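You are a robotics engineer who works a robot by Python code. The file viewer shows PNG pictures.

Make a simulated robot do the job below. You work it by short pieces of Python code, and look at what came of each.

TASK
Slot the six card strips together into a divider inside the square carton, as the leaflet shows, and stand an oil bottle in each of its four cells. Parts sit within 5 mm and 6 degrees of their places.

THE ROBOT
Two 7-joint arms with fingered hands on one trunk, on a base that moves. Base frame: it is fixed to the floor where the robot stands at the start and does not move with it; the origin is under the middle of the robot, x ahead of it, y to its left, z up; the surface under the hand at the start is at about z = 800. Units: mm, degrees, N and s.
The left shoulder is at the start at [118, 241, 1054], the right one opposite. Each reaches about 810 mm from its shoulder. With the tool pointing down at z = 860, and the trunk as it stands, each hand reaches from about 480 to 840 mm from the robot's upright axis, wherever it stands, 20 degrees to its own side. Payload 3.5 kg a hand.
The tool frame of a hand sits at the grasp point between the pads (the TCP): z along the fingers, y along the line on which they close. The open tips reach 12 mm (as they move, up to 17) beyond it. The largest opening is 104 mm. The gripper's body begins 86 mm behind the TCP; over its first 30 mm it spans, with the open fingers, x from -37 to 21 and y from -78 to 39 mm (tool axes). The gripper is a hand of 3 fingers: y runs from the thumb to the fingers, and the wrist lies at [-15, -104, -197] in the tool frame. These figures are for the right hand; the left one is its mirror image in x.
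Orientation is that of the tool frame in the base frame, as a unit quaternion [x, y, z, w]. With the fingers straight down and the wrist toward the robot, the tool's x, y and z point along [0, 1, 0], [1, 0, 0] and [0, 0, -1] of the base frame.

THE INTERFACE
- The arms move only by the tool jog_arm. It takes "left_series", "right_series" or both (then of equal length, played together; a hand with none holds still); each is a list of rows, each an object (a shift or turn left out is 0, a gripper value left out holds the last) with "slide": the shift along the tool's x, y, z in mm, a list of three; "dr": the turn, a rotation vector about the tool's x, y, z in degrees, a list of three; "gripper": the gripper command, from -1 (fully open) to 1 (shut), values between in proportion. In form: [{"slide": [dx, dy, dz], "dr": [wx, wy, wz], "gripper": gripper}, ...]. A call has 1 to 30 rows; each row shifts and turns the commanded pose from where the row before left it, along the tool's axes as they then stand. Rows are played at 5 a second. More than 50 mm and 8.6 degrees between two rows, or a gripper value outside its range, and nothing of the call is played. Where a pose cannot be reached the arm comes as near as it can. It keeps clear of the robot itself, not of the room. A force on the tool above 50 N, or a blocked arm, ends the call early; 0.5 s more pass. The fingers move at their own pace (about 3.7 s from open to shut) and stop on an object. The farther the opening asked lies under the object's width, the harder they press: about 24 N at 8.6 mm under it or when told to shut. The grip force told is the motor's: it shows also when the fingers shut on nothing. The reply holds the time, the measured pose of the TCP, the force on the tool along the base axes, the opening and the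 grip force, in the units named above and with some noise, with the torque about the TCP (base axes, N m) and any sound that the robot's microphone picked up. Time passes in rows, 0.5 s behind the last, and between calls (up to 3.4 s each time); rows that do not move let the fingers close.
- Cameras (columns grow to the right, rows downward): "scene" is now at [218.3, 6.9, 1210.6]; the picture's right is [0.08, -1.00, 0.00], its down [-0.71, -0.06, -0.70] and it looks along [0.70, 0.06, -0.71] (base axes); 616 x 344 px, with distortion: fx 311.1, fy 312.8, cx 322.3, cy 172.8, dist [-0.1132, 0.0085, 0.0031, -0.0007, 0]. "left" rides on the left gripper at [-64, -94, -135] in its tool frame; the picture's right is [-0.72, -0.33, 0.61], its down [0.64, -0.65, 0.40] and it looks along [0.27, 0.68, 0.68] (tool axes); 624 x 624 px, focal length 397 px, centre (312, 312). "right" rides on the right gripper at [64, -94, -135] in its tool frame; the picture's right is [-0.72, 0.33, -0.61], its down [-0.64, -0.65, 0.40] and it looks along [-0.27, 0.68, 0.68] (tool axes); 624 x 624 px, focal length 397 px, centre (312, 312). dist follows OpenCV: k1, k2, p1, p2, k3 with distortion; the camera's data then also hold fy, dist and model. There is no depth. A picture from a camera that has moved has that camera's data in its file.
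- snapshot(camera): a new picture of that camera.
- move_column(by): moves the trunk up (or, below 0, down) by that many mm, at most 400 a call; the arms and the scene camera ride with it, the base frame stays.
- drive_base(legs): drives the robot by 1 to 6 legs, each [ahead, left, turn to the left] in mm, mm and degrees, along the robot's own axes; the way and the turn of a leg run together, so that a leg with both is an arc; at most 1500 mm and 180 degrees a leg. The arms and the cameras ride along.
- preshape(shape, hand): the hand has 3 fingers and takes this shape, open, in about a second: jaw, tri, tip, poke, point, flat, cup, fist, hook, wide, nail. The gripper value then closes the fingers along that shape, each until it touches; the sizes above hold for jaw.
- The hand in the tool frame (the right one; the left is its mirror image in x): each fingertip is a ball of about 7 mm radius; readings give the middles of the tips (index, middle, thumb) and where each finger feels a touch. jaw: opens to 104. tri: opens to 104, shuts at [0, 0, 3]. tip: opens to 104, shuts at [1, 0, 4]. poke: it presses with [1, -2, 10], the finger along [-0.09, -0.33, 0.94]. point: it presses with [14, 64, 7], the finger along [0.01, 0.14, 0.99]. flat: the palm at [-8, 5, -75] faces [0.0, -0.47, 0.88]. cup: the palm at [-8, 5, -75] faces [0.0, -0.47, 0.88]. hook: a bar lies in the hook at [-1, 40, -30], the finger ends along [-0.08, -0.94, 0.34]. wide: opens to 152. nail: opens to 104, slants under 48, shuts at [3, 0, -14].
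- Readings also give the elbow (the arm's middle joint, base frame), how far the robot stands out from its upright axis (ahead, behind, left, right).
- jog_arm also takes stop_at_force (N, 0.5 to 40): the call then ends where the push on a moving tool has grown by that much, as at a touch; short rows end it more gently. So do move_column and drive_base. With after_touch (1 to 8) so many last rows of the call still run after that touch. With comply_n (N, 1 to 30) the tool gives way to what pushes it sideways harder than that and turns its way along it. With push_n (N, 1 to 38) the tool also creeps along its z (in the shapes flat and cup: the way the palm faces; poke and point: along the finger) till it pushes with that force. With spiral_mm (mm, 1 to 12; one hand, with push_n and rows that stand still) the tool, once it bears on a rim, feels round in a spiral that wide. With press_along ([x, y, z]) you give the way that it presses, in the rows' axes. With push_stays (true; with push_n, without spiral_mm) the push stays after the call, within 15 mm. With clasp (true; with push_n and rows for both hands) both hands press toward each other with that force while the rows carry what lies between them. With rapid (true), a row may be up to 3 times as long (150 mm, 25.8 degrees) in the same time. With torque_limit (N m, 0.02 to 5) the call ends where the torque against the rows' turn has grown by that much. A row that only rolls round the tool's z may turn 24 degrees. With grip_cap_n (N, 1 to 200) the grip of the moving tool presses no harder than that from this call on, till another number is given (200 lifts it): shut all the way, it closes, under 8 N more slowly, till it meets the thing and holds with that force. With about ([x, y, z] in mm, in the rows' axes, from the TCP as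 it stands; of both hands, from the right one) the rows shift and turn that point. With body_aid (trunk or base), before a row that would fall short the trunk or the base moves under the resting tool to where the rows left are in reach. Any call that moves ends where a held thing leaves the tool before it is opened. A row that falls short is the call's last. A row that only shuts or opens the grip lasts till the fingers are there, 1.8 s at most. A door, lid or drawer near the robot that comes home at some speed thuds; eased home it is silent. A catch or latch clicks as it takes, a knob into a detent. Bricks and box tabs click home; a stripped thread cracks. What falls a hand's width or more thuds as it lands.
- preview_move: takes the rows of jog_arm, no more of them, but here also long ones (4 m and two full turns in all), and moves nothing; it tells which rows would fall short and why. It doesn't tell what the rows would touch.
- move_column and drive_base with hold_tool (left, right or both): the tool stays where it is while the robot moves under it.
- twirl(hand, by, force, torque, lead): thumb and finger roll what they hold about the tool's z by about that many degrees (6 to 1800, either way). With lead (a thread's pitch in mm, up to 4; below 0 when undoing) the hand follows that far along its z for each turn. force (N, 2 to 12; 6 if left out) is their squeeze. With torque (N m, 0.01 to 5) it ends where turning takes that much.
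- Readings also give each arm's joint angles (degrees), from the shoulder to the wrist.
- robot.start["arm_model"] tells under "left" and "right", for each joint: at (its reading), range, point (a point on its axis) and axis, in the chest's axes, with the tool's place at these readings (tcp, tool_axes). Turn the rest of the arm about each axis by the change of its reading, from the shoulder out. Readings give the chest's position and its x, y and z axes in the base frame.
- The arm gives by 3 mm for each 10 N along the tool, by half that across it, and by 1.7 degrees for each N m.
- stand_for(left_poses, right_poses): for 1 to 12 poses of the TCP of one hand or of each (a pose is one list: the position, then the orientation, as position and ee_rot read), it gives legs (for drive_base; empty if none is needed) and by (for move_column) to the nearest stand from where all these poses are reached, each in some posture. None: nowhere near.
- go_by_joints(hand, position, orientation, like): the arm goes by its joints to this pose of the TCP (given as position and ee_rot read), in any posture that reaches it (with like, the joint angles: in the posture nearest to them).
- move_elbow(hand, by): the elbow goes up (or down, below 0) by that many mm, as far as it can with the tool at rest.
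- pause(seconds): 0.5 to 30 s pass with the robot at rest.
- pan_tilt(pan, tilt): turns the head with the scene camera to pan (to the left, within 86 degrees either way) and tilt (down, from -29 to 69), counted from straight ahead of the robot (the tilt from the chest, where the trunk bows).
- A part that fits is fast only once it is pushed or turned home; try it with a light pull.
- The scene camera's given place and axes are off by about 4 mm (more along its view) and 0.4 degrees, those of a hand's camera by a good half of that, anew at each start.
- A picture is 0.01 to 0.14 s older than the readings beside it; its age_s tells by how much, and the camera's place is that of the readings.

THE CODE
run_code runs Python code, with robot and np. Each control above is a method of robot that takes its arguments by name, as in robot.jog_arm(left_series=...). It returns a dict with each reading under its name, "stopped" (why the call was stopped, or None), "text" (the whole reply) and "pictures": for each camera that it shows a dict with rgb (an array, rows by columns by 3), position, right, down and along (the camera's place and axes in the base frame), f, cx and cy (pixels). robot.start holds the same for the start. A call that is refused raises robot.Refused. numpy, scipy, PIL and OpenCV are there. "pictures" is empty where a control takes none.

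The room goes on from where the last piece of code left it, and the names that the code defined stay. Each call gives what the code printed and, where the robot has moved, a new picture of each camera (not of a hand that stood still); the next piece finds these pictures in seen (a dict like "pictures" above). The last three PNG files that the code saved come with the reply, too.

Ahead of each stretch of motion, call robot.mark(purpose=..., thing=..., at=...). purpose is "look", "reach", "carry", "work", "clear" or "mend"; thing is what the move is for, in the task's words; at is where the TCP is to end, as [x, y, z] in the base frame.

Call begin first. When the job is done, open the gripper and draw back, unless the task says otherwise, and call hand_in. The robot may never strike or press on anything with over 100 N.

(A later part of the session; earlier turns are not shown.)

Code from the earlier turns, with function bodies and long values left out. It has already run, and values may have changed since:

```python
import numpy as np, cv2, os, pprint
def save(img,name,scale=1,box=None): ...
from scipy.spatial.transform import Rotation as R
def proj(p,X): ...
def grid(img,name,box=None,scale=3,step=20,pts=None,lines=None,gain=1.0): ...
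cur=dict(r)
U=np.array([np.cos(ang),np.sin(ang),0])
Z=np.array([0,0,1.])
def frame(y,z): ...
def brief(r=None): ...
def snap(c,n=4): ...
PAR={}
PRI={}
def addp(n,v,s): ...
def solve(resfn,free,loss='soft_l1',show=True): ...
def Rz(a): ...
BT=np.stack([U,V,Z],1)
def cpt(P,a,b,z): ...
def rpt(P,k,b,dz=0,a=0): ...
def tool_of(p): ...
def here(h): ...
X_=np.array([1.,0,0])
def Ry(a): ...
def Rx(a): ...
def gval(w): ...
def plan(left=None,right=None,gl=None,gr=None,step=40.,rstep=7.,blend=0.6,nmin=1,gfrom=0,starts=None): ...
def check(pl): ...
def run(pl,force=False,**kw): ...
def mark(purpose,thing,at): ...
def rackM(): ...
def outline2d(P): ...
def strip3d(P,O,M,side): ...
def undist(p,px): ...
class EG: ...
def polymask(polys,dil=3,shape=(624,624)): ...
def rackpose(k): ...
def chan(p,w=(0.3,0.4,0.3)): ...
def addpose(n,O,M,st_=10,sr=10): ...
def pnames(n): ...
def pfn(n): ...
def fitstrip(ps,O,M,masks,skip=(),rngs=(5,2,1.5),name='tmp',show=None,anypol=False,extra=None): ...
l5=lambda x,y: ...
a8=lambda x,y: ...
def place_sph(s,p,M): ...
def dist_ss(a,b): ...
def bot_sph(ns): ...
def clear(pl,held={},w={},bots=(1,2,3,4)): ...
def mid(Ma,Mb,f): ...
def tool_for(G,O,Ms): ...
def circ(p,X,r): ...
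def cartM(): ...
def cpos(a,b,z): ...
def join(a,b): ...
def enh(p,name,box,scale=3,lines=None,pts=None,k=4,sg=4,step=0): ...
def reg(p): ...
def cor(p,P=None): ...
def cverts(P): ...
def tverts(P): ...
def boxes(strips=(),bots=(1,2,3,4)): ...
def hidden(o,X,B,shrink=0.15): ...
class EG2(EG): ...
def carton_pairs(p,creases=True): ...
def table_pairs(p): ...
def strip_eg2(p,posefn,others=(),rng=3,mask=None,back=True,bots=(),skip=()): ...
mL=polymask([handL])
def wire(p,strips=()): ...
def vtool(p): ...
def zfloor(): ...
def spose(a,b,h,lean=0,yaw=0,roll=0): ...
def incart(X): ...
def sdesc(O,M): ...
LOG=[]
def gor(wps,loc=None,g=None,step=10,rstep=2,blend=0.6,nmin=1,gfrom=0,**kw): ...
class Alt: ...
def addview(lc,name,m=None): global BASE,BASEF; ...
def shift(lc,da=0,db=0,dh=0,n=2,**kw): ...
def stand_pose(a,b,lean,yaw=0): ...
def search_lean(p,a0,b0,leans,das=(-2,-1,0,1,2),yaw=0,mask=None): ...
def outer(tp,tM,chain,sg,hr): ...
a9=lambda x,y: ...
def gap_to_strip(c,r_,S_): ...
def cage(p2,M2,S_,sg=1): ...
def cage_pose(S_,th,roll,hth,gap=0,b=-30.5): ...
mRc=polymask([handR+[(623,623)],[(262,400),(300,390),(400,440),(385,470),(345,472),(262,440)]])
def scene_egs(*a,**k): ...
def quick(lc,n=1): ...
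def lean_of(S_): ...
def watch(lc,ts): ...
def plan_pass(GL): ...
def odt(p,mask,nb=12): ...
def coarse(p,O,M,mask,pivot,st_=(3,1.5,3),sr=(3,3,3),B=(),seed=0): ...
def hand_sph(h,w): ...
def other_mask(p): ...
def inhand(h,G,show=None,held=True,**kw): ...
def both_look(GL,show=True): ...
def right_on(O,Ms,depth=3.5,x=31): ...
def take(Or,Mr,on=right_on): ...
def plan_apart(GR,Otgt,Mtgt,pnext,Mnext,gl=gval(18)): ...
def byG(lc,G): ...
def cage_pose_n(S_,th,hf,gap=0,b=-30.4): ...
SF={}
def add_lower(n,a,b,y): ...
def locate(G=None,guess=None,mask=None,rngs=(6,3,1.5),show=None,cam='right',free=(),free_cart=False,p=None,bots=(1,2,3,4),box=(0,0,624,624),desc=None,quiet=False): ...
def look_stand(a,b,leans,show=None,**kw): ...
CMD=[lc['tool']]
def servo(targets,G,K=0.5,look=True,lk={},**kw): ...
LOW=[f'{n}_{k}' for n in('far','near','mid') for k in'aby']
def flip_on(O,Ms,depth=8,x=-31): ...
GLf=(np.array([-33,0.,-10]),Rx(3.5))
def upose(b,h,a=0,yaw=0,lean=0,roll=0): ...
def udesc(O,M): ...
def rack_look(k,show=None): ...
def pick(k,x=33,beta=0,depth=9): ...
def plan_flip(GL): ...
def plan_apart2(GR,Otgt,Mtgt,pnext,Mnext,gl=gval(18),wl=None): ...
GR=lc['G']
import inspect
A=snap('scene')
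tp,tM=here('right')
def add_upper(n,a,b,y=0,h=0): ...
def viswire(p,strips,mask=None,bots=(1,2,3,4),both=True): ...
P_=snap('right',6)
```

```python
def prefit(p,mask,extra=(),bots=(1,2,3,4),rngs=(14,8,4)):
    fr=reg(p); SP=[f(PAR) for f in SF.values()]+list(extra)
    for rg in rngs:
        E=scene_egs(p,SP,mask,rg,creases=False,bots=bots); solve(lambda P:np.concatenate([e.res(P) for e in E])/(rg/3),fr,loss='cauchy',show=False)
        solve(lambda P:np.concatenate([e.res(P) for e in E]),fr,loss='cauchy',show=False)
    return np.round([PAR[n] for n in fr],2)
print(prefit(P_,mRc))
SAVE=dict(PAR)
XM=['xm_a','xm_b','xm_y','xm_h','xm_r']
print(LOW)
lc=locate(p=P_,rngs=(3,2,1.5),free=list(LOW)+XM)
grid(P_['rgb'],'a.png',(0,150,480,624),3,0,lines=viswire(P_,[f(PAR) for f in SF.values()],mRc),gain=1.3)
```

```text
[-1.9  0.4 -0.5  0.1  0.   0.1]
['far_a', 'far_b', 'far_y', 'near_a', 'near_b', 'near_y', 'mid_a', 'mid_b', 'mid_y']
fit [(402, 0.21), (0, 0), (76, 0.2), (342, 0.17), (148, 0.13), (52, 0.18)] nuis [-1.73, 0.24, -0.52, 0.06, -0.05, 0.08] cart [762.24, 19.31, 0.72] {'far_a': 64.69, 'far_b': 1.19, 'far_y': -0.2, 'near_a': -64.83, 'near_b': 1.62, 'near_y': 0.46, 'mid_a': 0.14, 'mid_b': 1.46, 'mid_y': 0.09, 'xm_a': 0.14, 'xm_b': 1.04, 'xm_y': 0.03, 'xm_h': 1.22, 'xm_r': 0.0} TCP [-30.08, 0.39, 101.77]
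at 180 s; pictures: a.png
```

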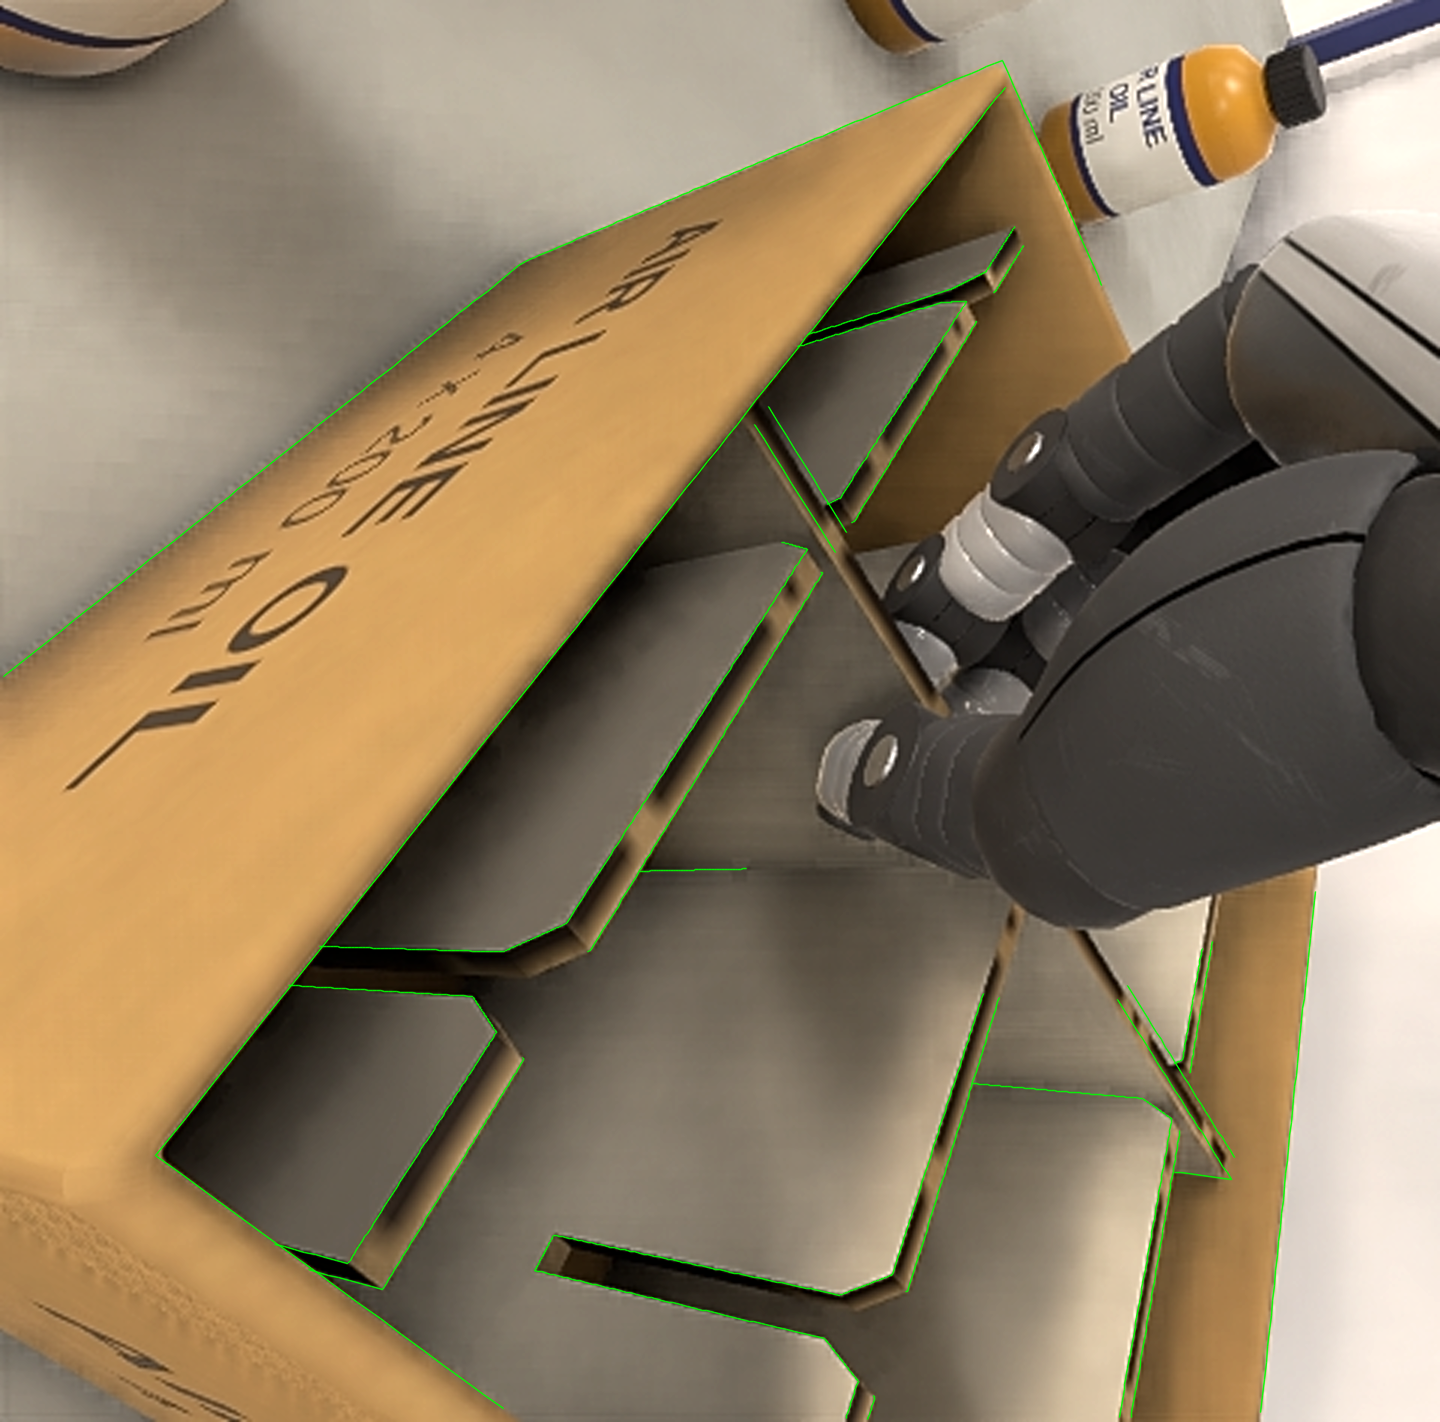

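```python
PAR.update(xm_h=0,xm_b=1.3); PRI['xm_h']=(0,0.3)
tp,tM=here('right'); mark('clear','card strip',tp+Z*40)
o=plan(right=[(tp,tM)],gr=gval(14),nmin=2,starts={'right':(tp,tM)}); a=plan(right=[(tp+Z*40,tM)],gr=gval(14),step=14,starts={'right':(tp,tM)})
r=run(join(o,a)); print(cur['right_grip_width'],cur['right_contact_force'],cur.get('right_touch'))
P_=snap('right',4); print(prefit(P_,mRc)); lc=locate(p=P_,rngs=(2,1.5),free=list(LOW)+['xm_a','xm_b','xm_y'])
grid(P_['rgb'],'b.png',(0,150,480,624),2.5,0,lines=viswire(P_,[f(PAR) for f in SF.values()],mRc),gain=1.3)
```

```text
13.5 [0.7, -0.1, -0.3] None
[-2.1 -0.1 -0.7  0.1  0.1  0.1]
fit [(357, 0.16), (0, 0), (110, 0.16), (354, 0.19), (245, 0.15), (49, 0.28)] nuis [-1.69, -0.4, -0.68, 0.01, 0.01, 0.11] cart [762.24, 19.31, 0.72] {'far_a': 65.1, 'far_b': 1.42, 'far_y': -0.16, 'near_a': -64.87, 'near_b': 1.64, 'near_y': 0.45, 'mid_a': 0.23, 'mid_b': 1.49, 'mid_y': 0.04, 'xm_a': 0.13, 'xm_b': 2.39, 'xm_y': 0.16} TCP [-31.14, -0.04, 141.34]
at 182 s; pictures: scene, right, b.png
```

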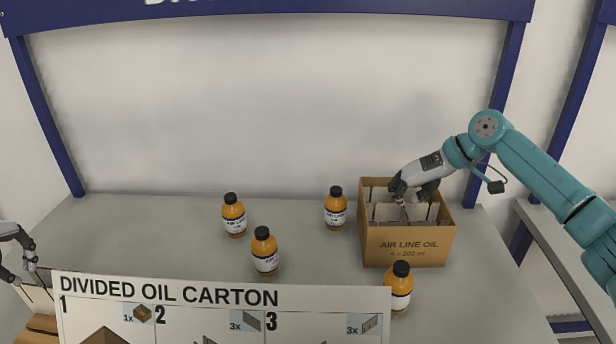

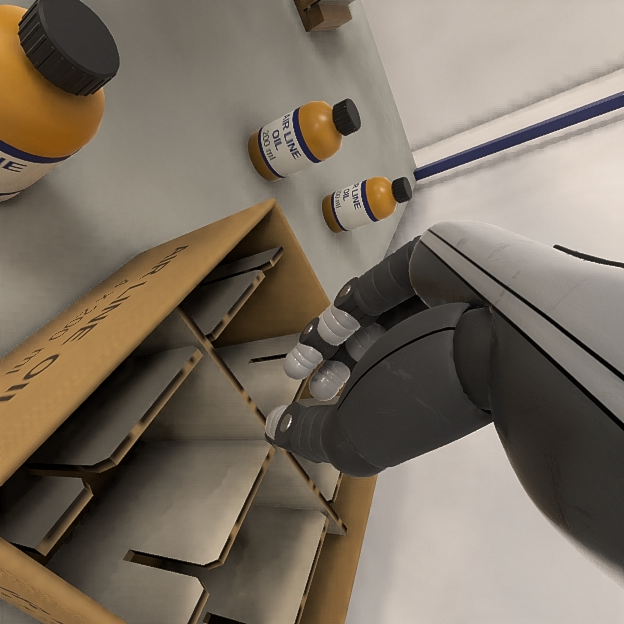

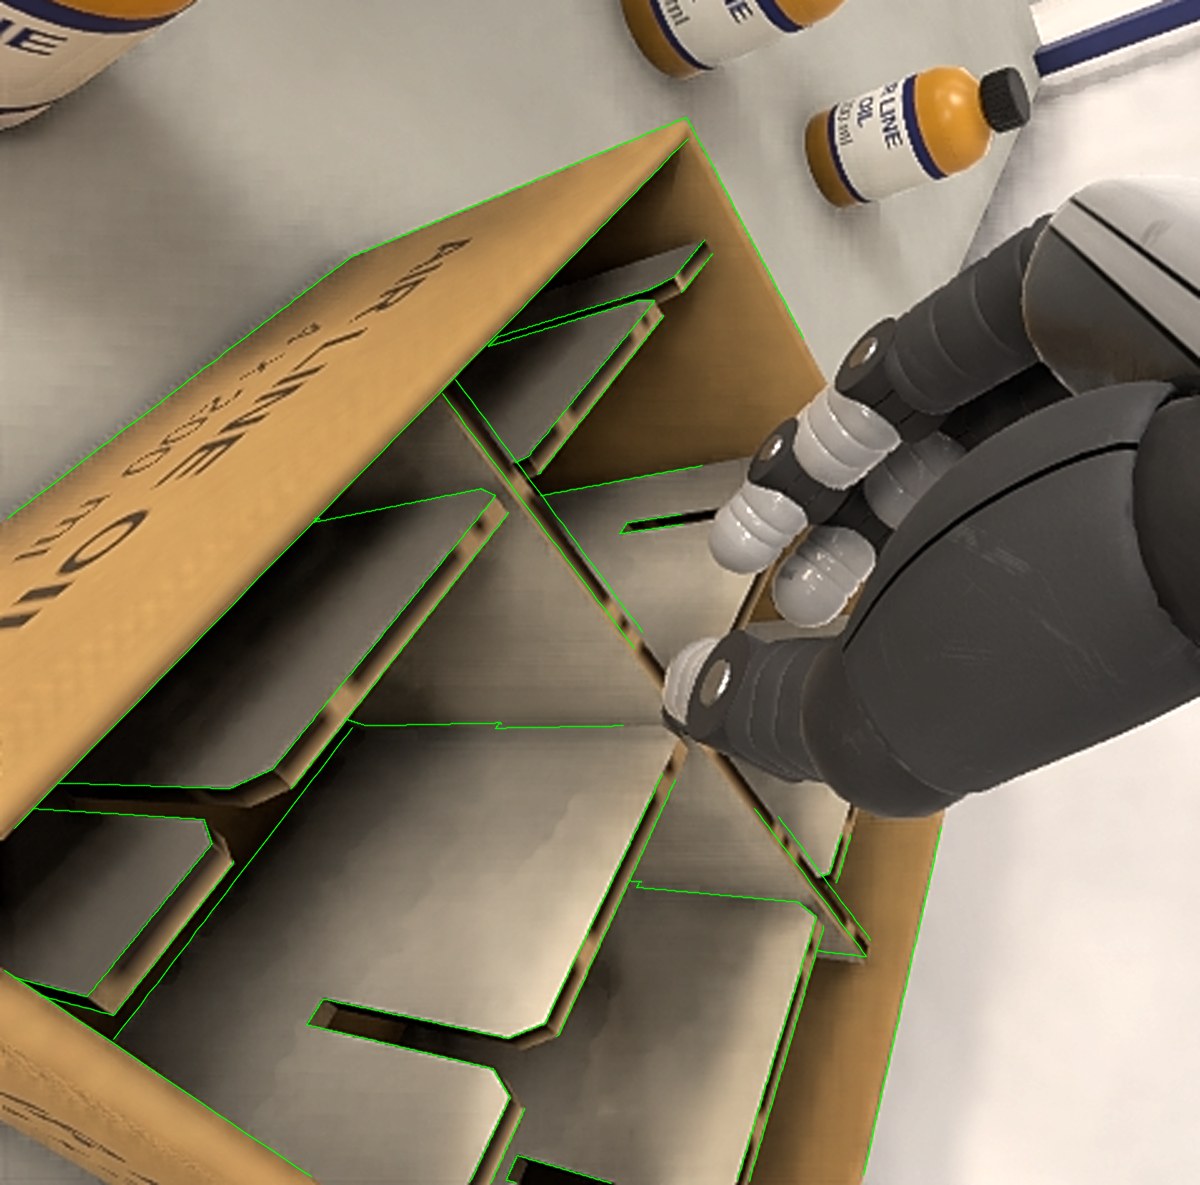

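```python
PAR.update(xm_b=1.5,xm_y=0,xm_a=0.15)
def locate(G=None,mask=None,rngs=(3,1.5),show=None,cam='right',free=(),p=None,bots=(1,2,3,4),box=(0,0,624,624),desc=None,quiet=False,pre=(10,5,3),hg=None):
    p=p or snap(cam); mask=(mRc if cam=='right' else mL) if mask is None else mask; fr=reg(p)+list(free); desc=desc or udesc
    FN=dict(SF)
    if G is not None:
        addpose('ing',G[0],G[1])
        def hf(P):
            P2=dict(P)
            for n in pnames(cam): P2[n]=0
            tp,tM=tool_of(cor(p,P2)); g0,g1=pfn('ing')(P); return tp+tM@g0,tM@g1
        FN['held']=hf; fr+=pnames('ing')
    for rg in pre: prefit(p,mask,[FN['held'](PAR)] if G is not None else [],bots,(rg,))
    for n in free: PRI[n]=(PAR[n],PRI[n][1])
    for k,rg in enumerate(rngs):
        SP={n:FN[n](PAR) for n in FN}
        E=scene_egs(p,list(SP.values()),mask,rg,creases=False,bots=bots)+[strip_eg2(p,FN[n],[SP[m] for m in FN if m!=n],min(rg,4),mask,back=rg<2,skip=() if n=='held' else (20,)) for n in FN if n[0]!='x']
        f=lambda P:np.concatenate([e.res(P) for e in E]); solve(f,fr,loss='cauchy',show=False)
    [e.prune(0.8) for e in E]; s=solve(f,fr,show=False); SP={n:FN[n](PAR) for n in FN}
    tp,tM=vtool(p); out=dict(p=p,tool=(tp,tM),E=E,SP=SP)
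    if not quiet: print('fit',[(len(e.px),round(float(np.sqrt(np.mean(e.res(PAR)**2))*e.sig),2) if len(e.px) else 0) for e in E],'nuis',np.round([PAR[n] for n in reg(p)],2).tolist(),{n:round(PAR[n],2) for n in free},'TCP',np.round(incart(tp),2).tolist())
    if 'held' in SP:
        O,M=SP['held']; out['G']=(tM.T@(O-tp),tM.T@M); out['S']=(O,M); print(desc(O,M),'| in tool',out['G'][0],R.from_matrix(out['G'][1]).as_euler('YXZ',degrees=True))
    if show: grid(p['rgb'],show,box,2.2,0,lines=viswire(p,list(SP.values()),mask,bots),gain=1.3)
    LOG.append(out); return out
print(np.round(outline2d(PAR),1).tolist())
pick(4)
pl=plan_flip(GLf); clear(pl,held={'left':GLf},w={'left':4,'right':24}); print(check(pl))
```

```text
[[-88.6, 0.0], [-70.4, 0.0], [-67.3, 6.1], [-67.3, 55.6], [-62.7, 55.6], [-62.7, 6.1], [-59.6, 0.0], [-5.4, 0.0], [-2.3, 6.1], [-2.3, 55.6], [2.3, 55.6], [2.3, 6.1], [5.4, 0.0], [59.6, 0.0], [62.7, 6.1], [62.7, 55.6], [67.3, 55.6], [67.3, 6.1], [70.4, 0.0], [88.6, 0.0], [88.6, 110.4], [-88.6, 110.4]]
coarse [ 1.2 -0.1 -0.  -0.   0.1  0.1] score 0.04
rms 0.56 tmp_t0=-0.01(0.04) tmp_t1=0.03(0.05) tmp_t2=0.29(0.10) tmp_r0=0.05(0.05) tmp_r1=-0.05(0.03) tmp_r2=0.02(0.02)
n [320]
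vs model [ 1.2 -0.1  0.3] [0.  0.  0.1]
coarse [ 1.  -0.2  0.1  0.  -0.   0. ] score 0.04
rms 0.48 tmp_t0=0.01(0.02) tmp_t1=-0.06(0.05) tmp_t2=0.04(0.07) tmp_r0=-0.07(0.05) tmp_r1=0.01(0.03) tmp_r2=0.02(0.02)
n [331]
vs model [ 1.  -0.2  0.2] [-0.  -0.   0.1]
trim [0.6 1.  0.3]
0.0 12.3 [[-6.0, 0.6, 5.0], [10.9, 1.9, 3.0], [-0.2, -3.0, 3.0]] [-0.7, 0.5, 0.2]
27 rows {'leftobj-leaf': (47, 11), 'right-carton': (51, 0), 'leftobj-right': (31, 26)}
(True, ['every row is in reach'])
at 186 s; pictures: scene, left, a.png
```

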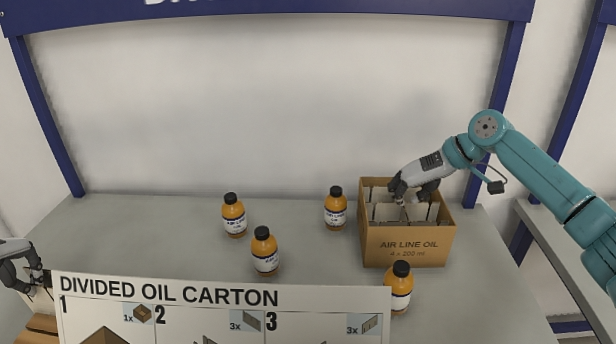

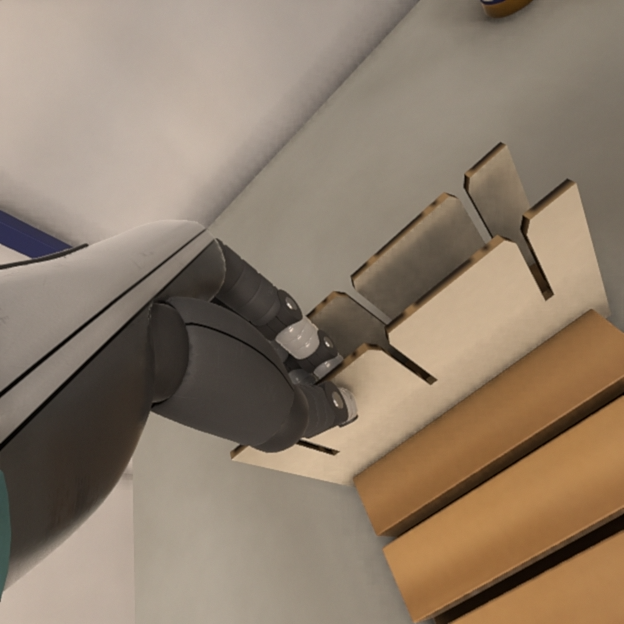

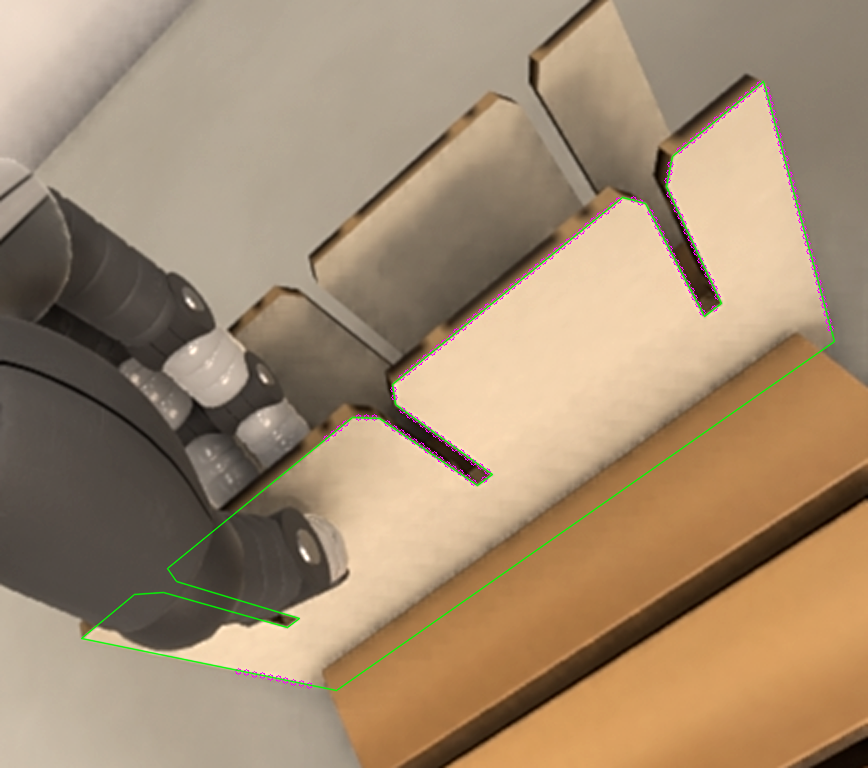

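```python
mark('carry','card strip',pl[1]['left'][-1][0]); r=run(pl)
print(cur['left_grasp_force'],cur.get('left_touch'))
GL,GR,Or,Mr=both_look(GLf)
```

```text
12.2 [[-4.8, 0.7, 4.5], [11.3, 2.4, 2.8], [0.2, -2.5, 3.1]]
coarse [ 0.   1.   0.9 -0.7  1.4  1.6] score 0.12
left n 423 rms 0.26 strip in tool [-33.4   0.1  -8. ] [1.6 2.9 1.7] TCP in strip [33.1 -0.7  9. ]
coarse [ 1.8 -0.1  3.   0.1 -0.1 -0.2] score 0.13
right n 363 rms 0.15 strip in tool [ 21.4 -13.6 145.8] [-158.4   -4.9    2.9] TCP in strip [-33.6   3.1 144.1]
left vs right [ 1.8 -0.1  2.5] [-0.1 -0.  -0.2]
at 192 s; pictures: scene, right, left, a.png, b.png
```

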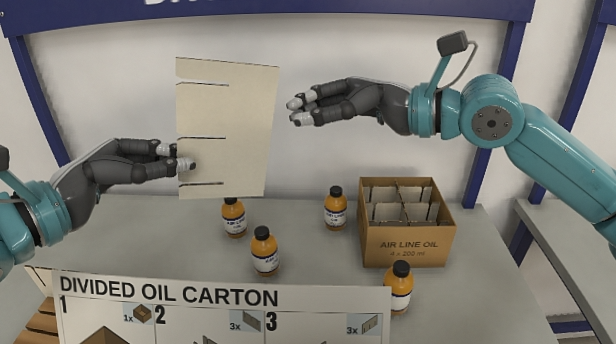

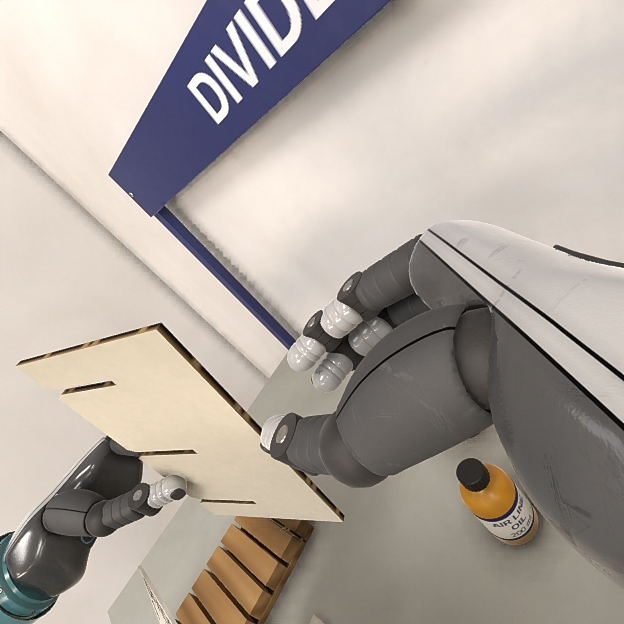

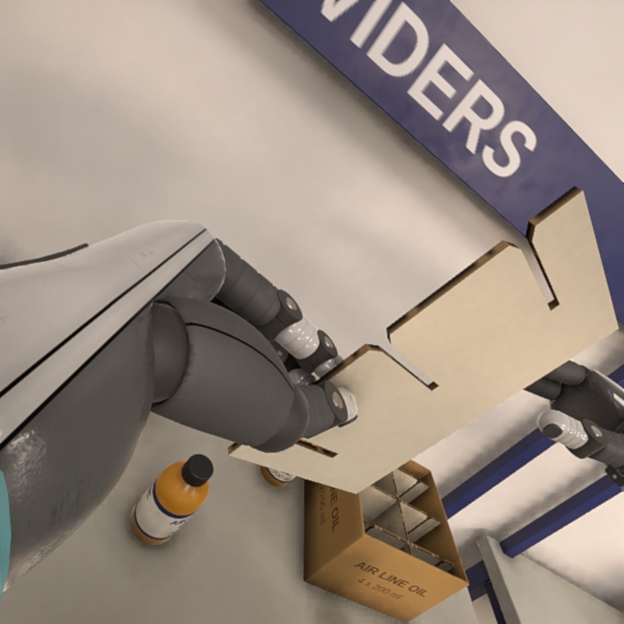

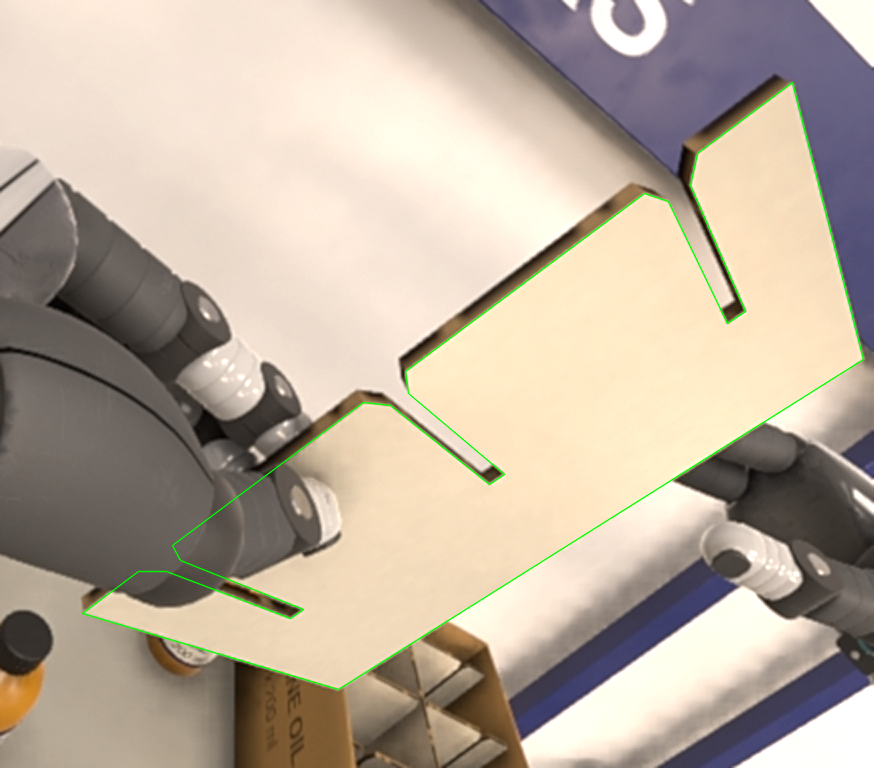

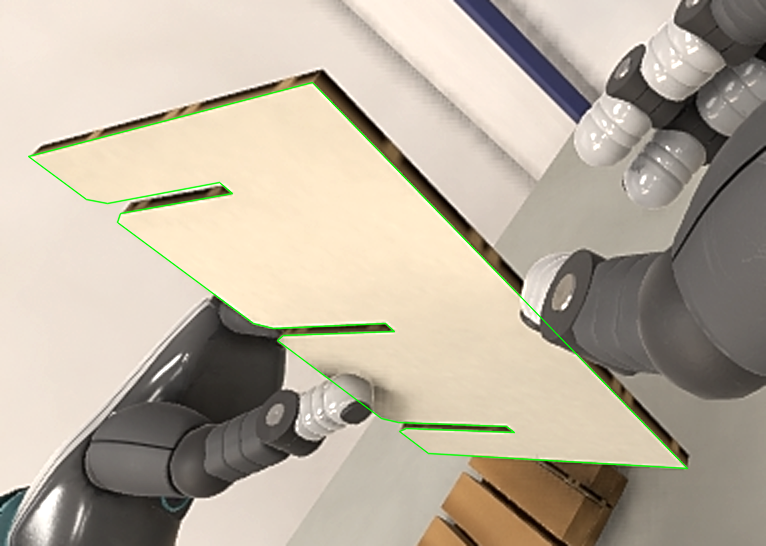

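```python
GR,Or,Mr=take(Or,Mr,flip_on)
pg=rpt(PAR,5,33,-10)+U*-3
pl=plan_apart2(GR,*upose(60,140,yaw=-10),pg+Z*40,rackM())
clear(pl,held={'right':GR},w={'left':18,'right':4}); print(check(pl))
```

```text
coarse [ 0.8  0.6 -1.  -0.  -0.1  0.1] score 0.14
right n 345 rms 0.17 strip in tool [  6.2  -9.6 107.4] [-160.    -4.4    1.2] TCP in strip [-30.9   2.2 103.4]
trim [ 0.4 -2.   0.9]
7.0 [[6.0, -0.1, 5.2], [-11.2, 1.4, 3.8], [0.7, -4.4, 3.6]] [0.4, -1.8, 1.4]
coarse [ 0.5  1.5  1.   0.7 -0.5 -0.2] score 0.14
right n 334 rms 0.18 strip in tool [  4.7  -7.  107. ] [-160.3   -3.8    1. ] TCP in strip [-31.7   0.7 102.5]
26 rows {'rightobj-carton': (17, 25), 'rightobj-wall': (50, 25), 'left-rightobj': (6, 2)}
(True, ['every row is in reach'])
at 195 s; pictures: scene, right
```

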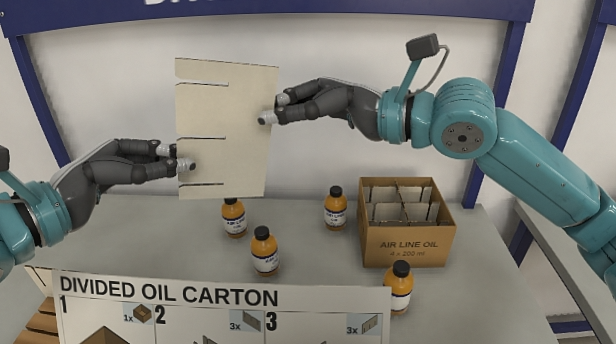

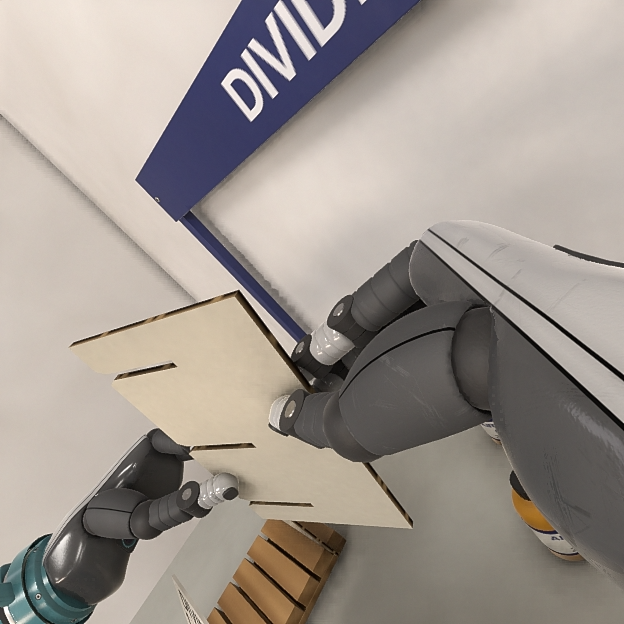

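```python
s_r=robot.snapshot(camera='right'); print({k:v for k,v in s_r.items() if 'right' in k and ('grasp' in k or 'touch' in k)})
mark('carry','card strip',pl[1]['right'][-1][0]); r=run(pl)
print(cur['right_grasp_force'],cur.get('right_touch'))
GR,_,_,p=inhand('right',GR); lc=locate(GR,p=p,show='a.png'); CMD[0]=lc['tool']
```

```text
{}
10.1 [[6.6, 1.5, 3.8], [-11.5, 2.2, 3.7], [-0.5, -3.0, 2.4]]
coarse [-0.7  0.4  2.2 -1.1  1.9  0.1] score 0.09
right n 436 rms 0.21 strip in tool [  8.   -8.1 105.1] [-158.4   -4.9    0.8] TCP in strip [-31.3  -0.  101. ]
fit [(101, 0.27), (32, 0.26), (129, 0.12), (116, 0.16), (188, 0.14), (436, 0.21)] nuis [-2.1, 0.49, -0.43, -0.0, 0.0, 0.03] {} TCP [-33.83, 64.03, 242.87]
foot a=-6.49 b=57.16 h=140.93 | top a=-2.70 b=58.67 | yaw=-10.08 lean=-1.12 roll=1.80 | in tool [  8.   -8.1 105.1] [-158.4   -4.9    0.8]
at 201 s; pictures: scene, right, left, a.png
```

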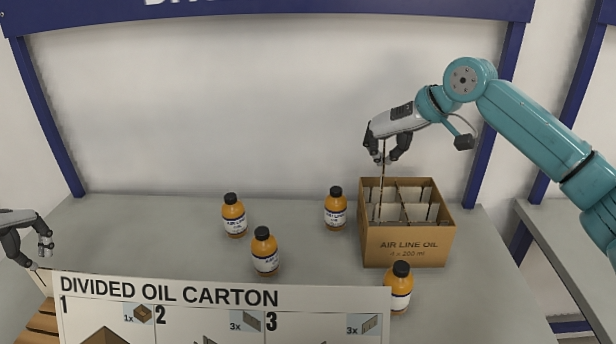

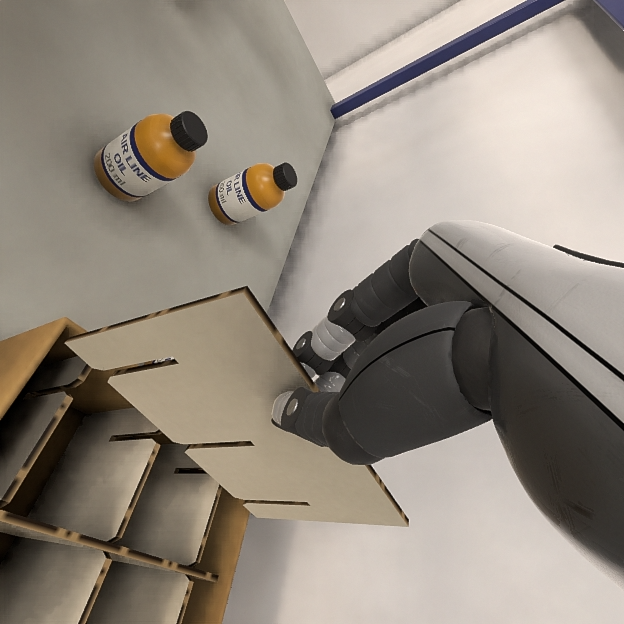

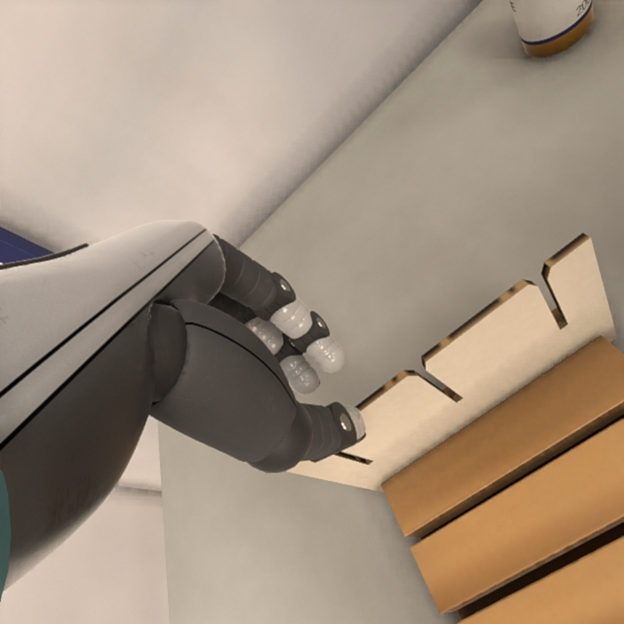

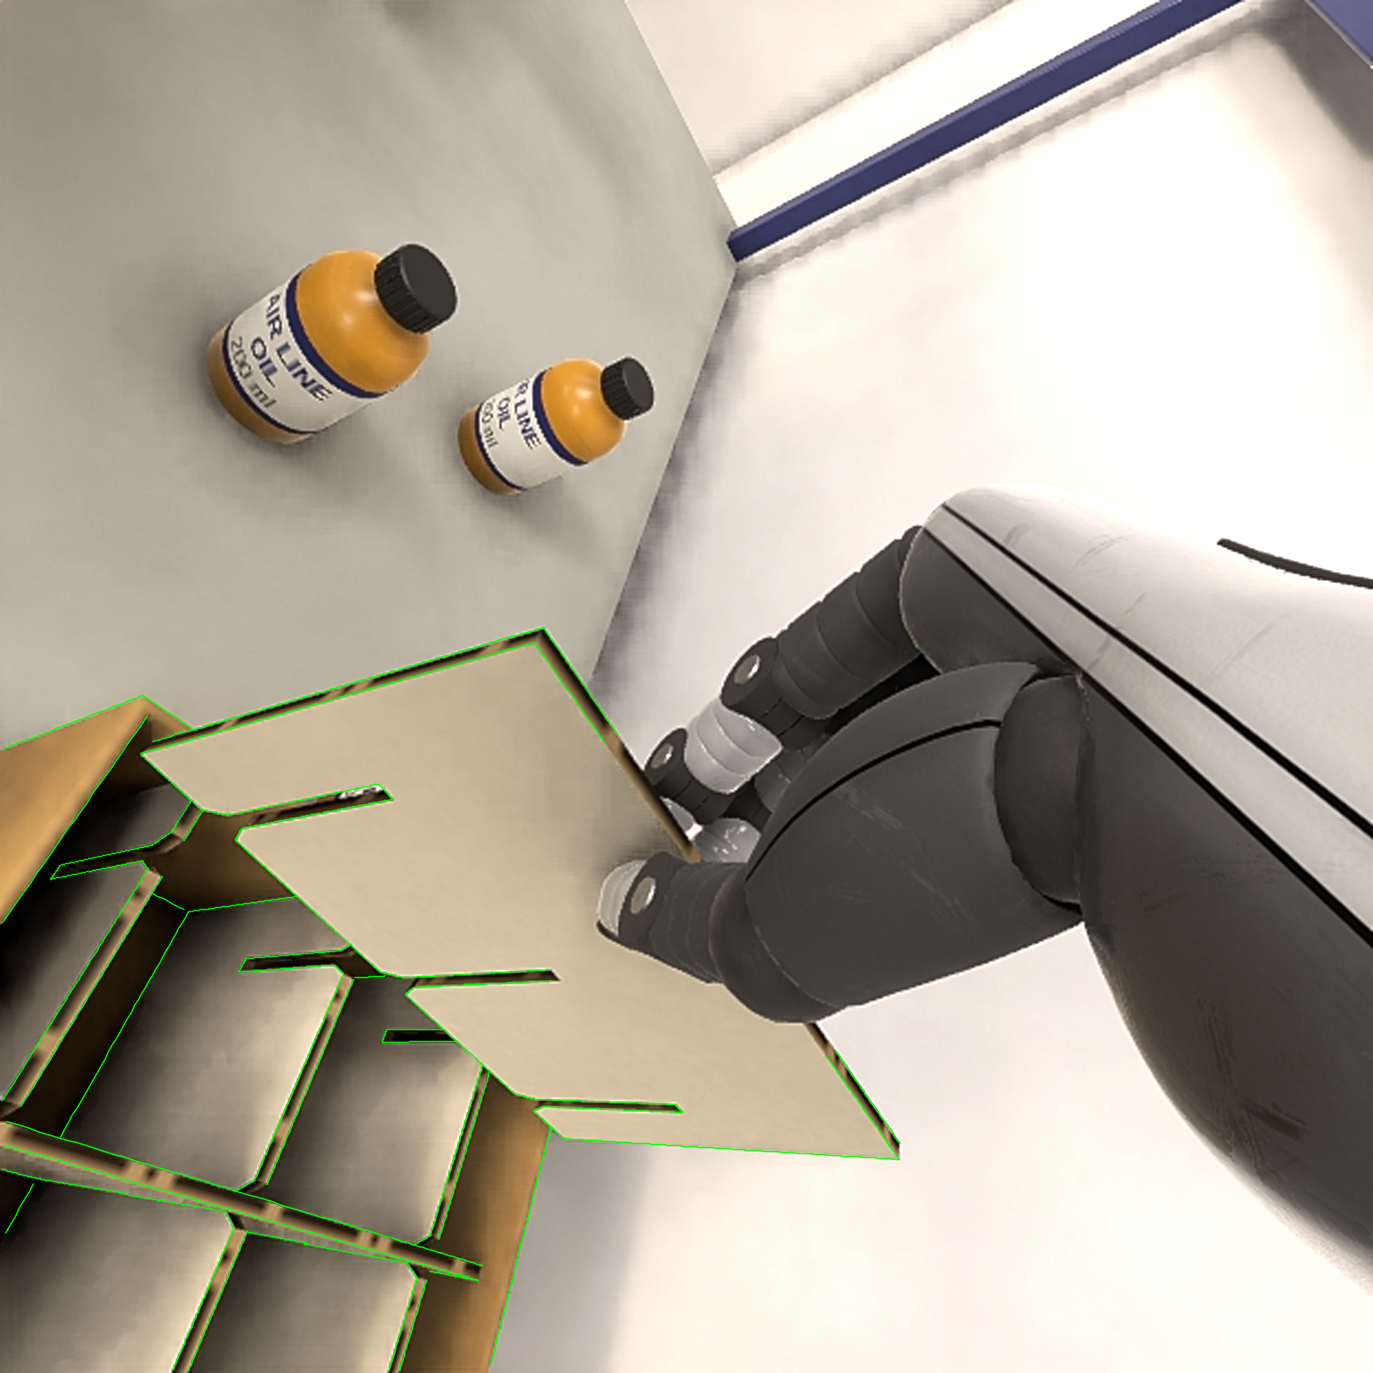

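```python
GR=lc['G']; mark('carry','card strip',tool_for(GR,*upose(66.5,20))[0])
lc=servo([upose(61,125,a=0.15,yaw=-11)],GR,step=6,rstep=1,stop_at_force=3)
f=incart(lc['S'][0])
if abs(f[0])<1.8 and not cur['stopped']:
    lc=servo([upose(62,116,a=0.15,yaw=-11)],GR,step=3,rstep=1,stop_at_force=2.5,lk=dict(show='a.png'))
```

```text
fit [(104, 0.33), (33, 0.2), (108, 0.16), (127, 0.16), (199, 0.14), (438, 0.2)] nuis [-2.02, 0.61, -0.43, 0.05, -0.04, 0.08] {} TCP [-30.69, 66.48, 224.87]
foot a=0.24 b=60.51 h=123.93 | top a=0.03 b=60.45 | yaw=-11.02 lean=0.05 roll=-0.10 | in tool [  8.1  -8.1 105.1] [-158.3   -4.8    0.8]
   arm error [-0.1 -0.5 -1.1] [-0.01, -0.14, 0.03] F [0.1, -0.7, 1.3]
fit [(112, 0.3), (34, 0.28), (105, 0.17), (128, 0.17), (196, 0.14), (438, 0.2)] nuis [-0.61, 0.48, -0.31, 0.07, -0.09, 0.11] {} TCP [-29.11, 67.72, 216.01]
foot a=1.83 b=61.81 h=115.04 | top a=1.64 b=61.74 | yaw=-10.98 lean=0.05 roll=-0.09 | in tool [  8.   -8.1 105.2] [-158.3   -4.8    0.8]
   arm error [ 1.5 -0.3 -1. ] [-0.04, -0.11, -0.02] F [0.7, -0.3, -0.1]
at 204 s; pictures: scene, right, a.png
```

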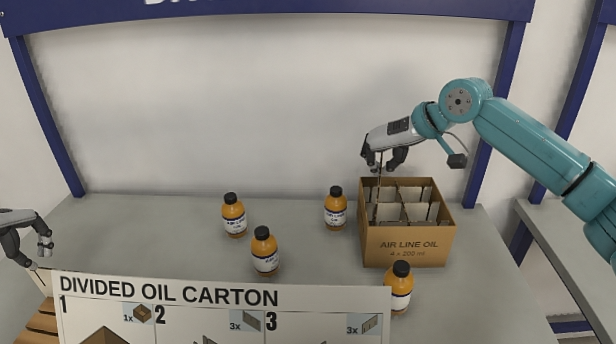

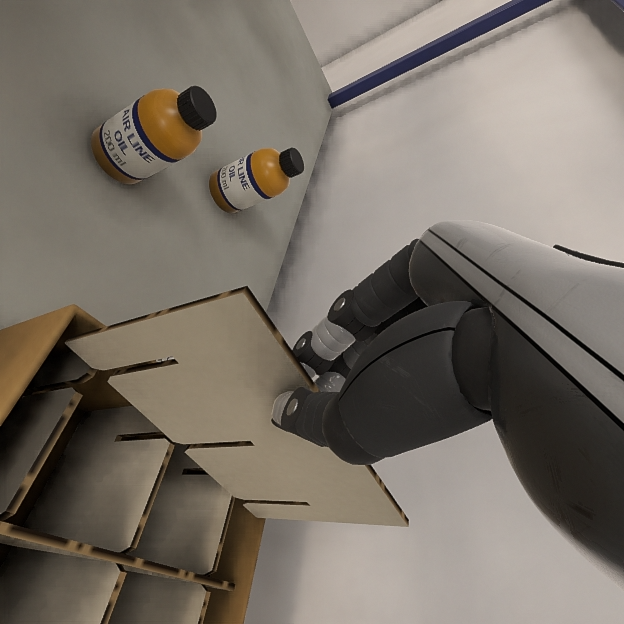

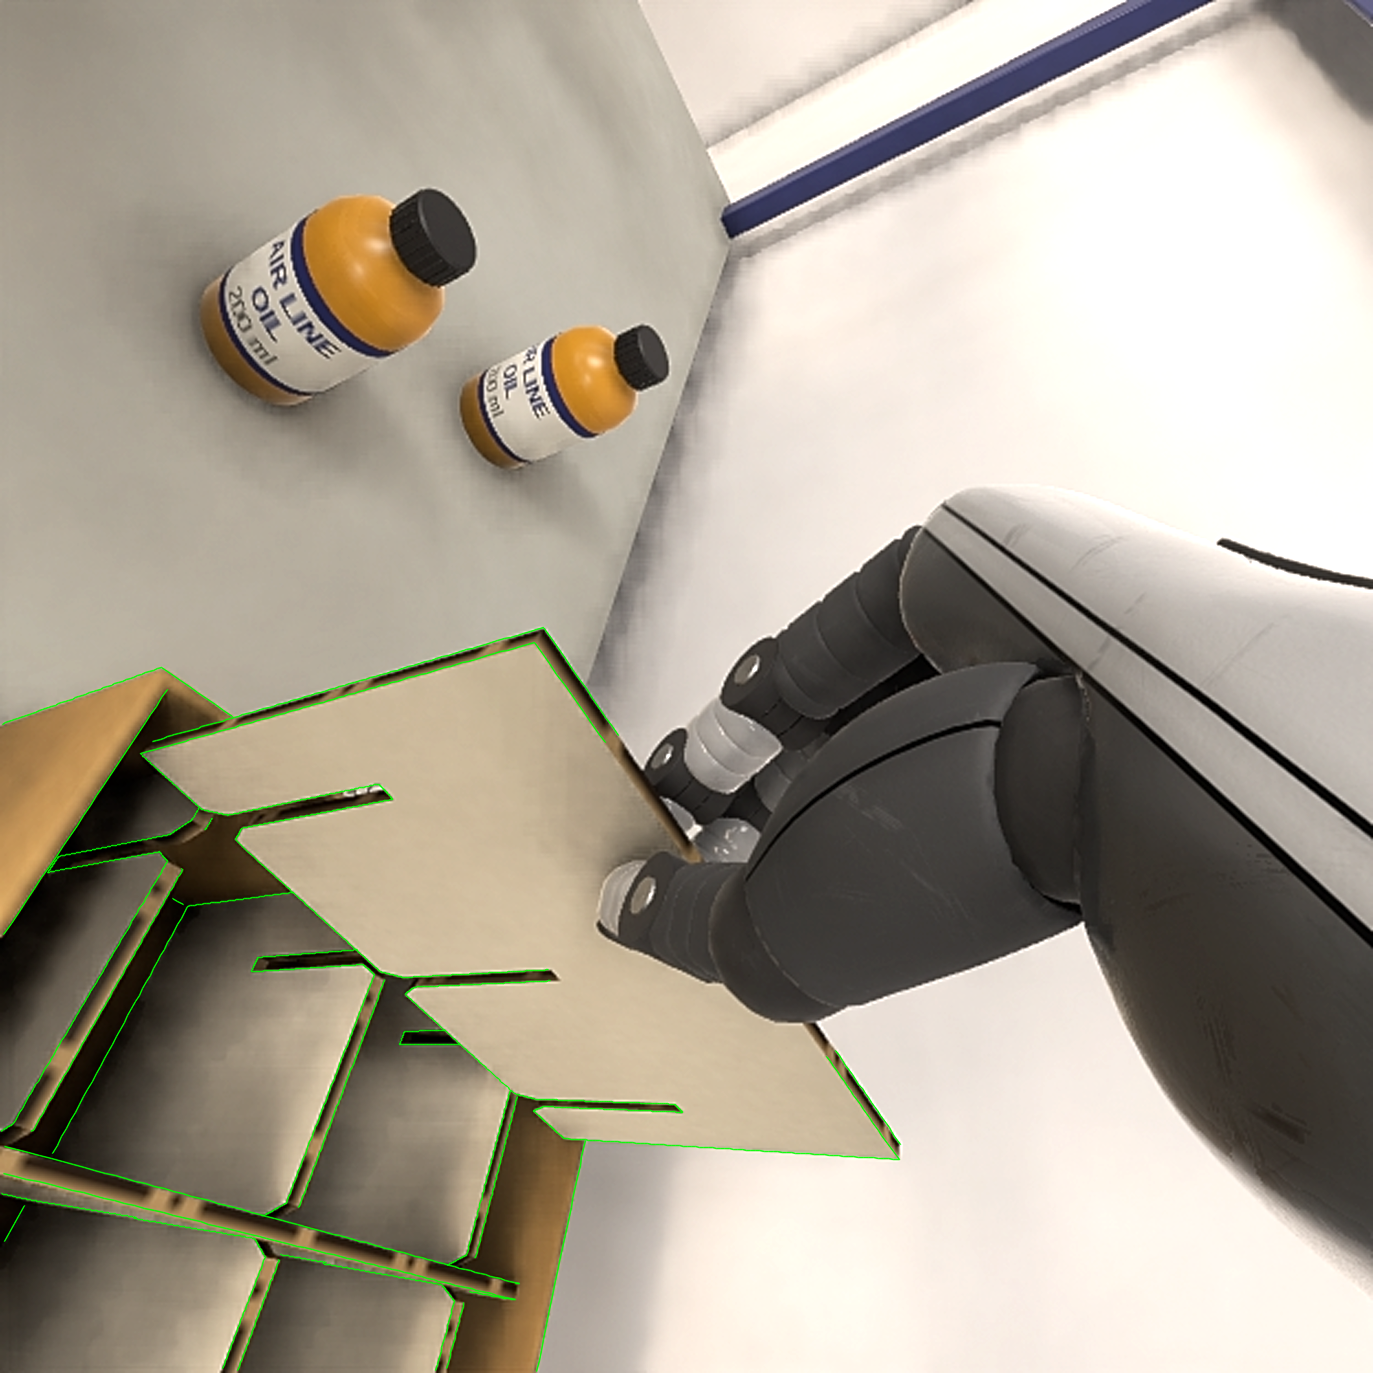

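```python
lc=servo([upose(66.5,113.5,a=0.0,yaw=0)],GR,step=3,rstep=2.5,stop_at_force=2.5,lk=dict(show='a.png',free=LOW))
```

```text
fit [(121, 0.2), (20, 0.24), (141, 0.16), (121, 0.16), (182, 0.18), (414, 0.24)] nuis [-1.21, 0.02, -0.19, -0.01, -0.2, 0.16] {'far_a': 65.33, 'far_b': 1.54, 'far_y': -0.2, 'near_a': -64.87, 'near_b': 1.95, 'near_y': 0.46, 'mid_a': 0.32, 'mid_b': 1.67, 'mid_y': 0.03} TCP [-30.7, 65.32, 214.6]
foot a=-0.22 b=65.81 h=113.13 | top a=0.49 b=64.62 | yaw=-0.77 lean=0.61 roll=0.38 | in tool [  8.6  -7.7 105.3] [-158.2   -4.3    0.1]
   arm error [ 0.6 -1.2  0.1] [-0.01, 0.22, 0.06] F [-0.1, 0.0, -0.2]
at 206 s; pictures: scene, right, a.png
```

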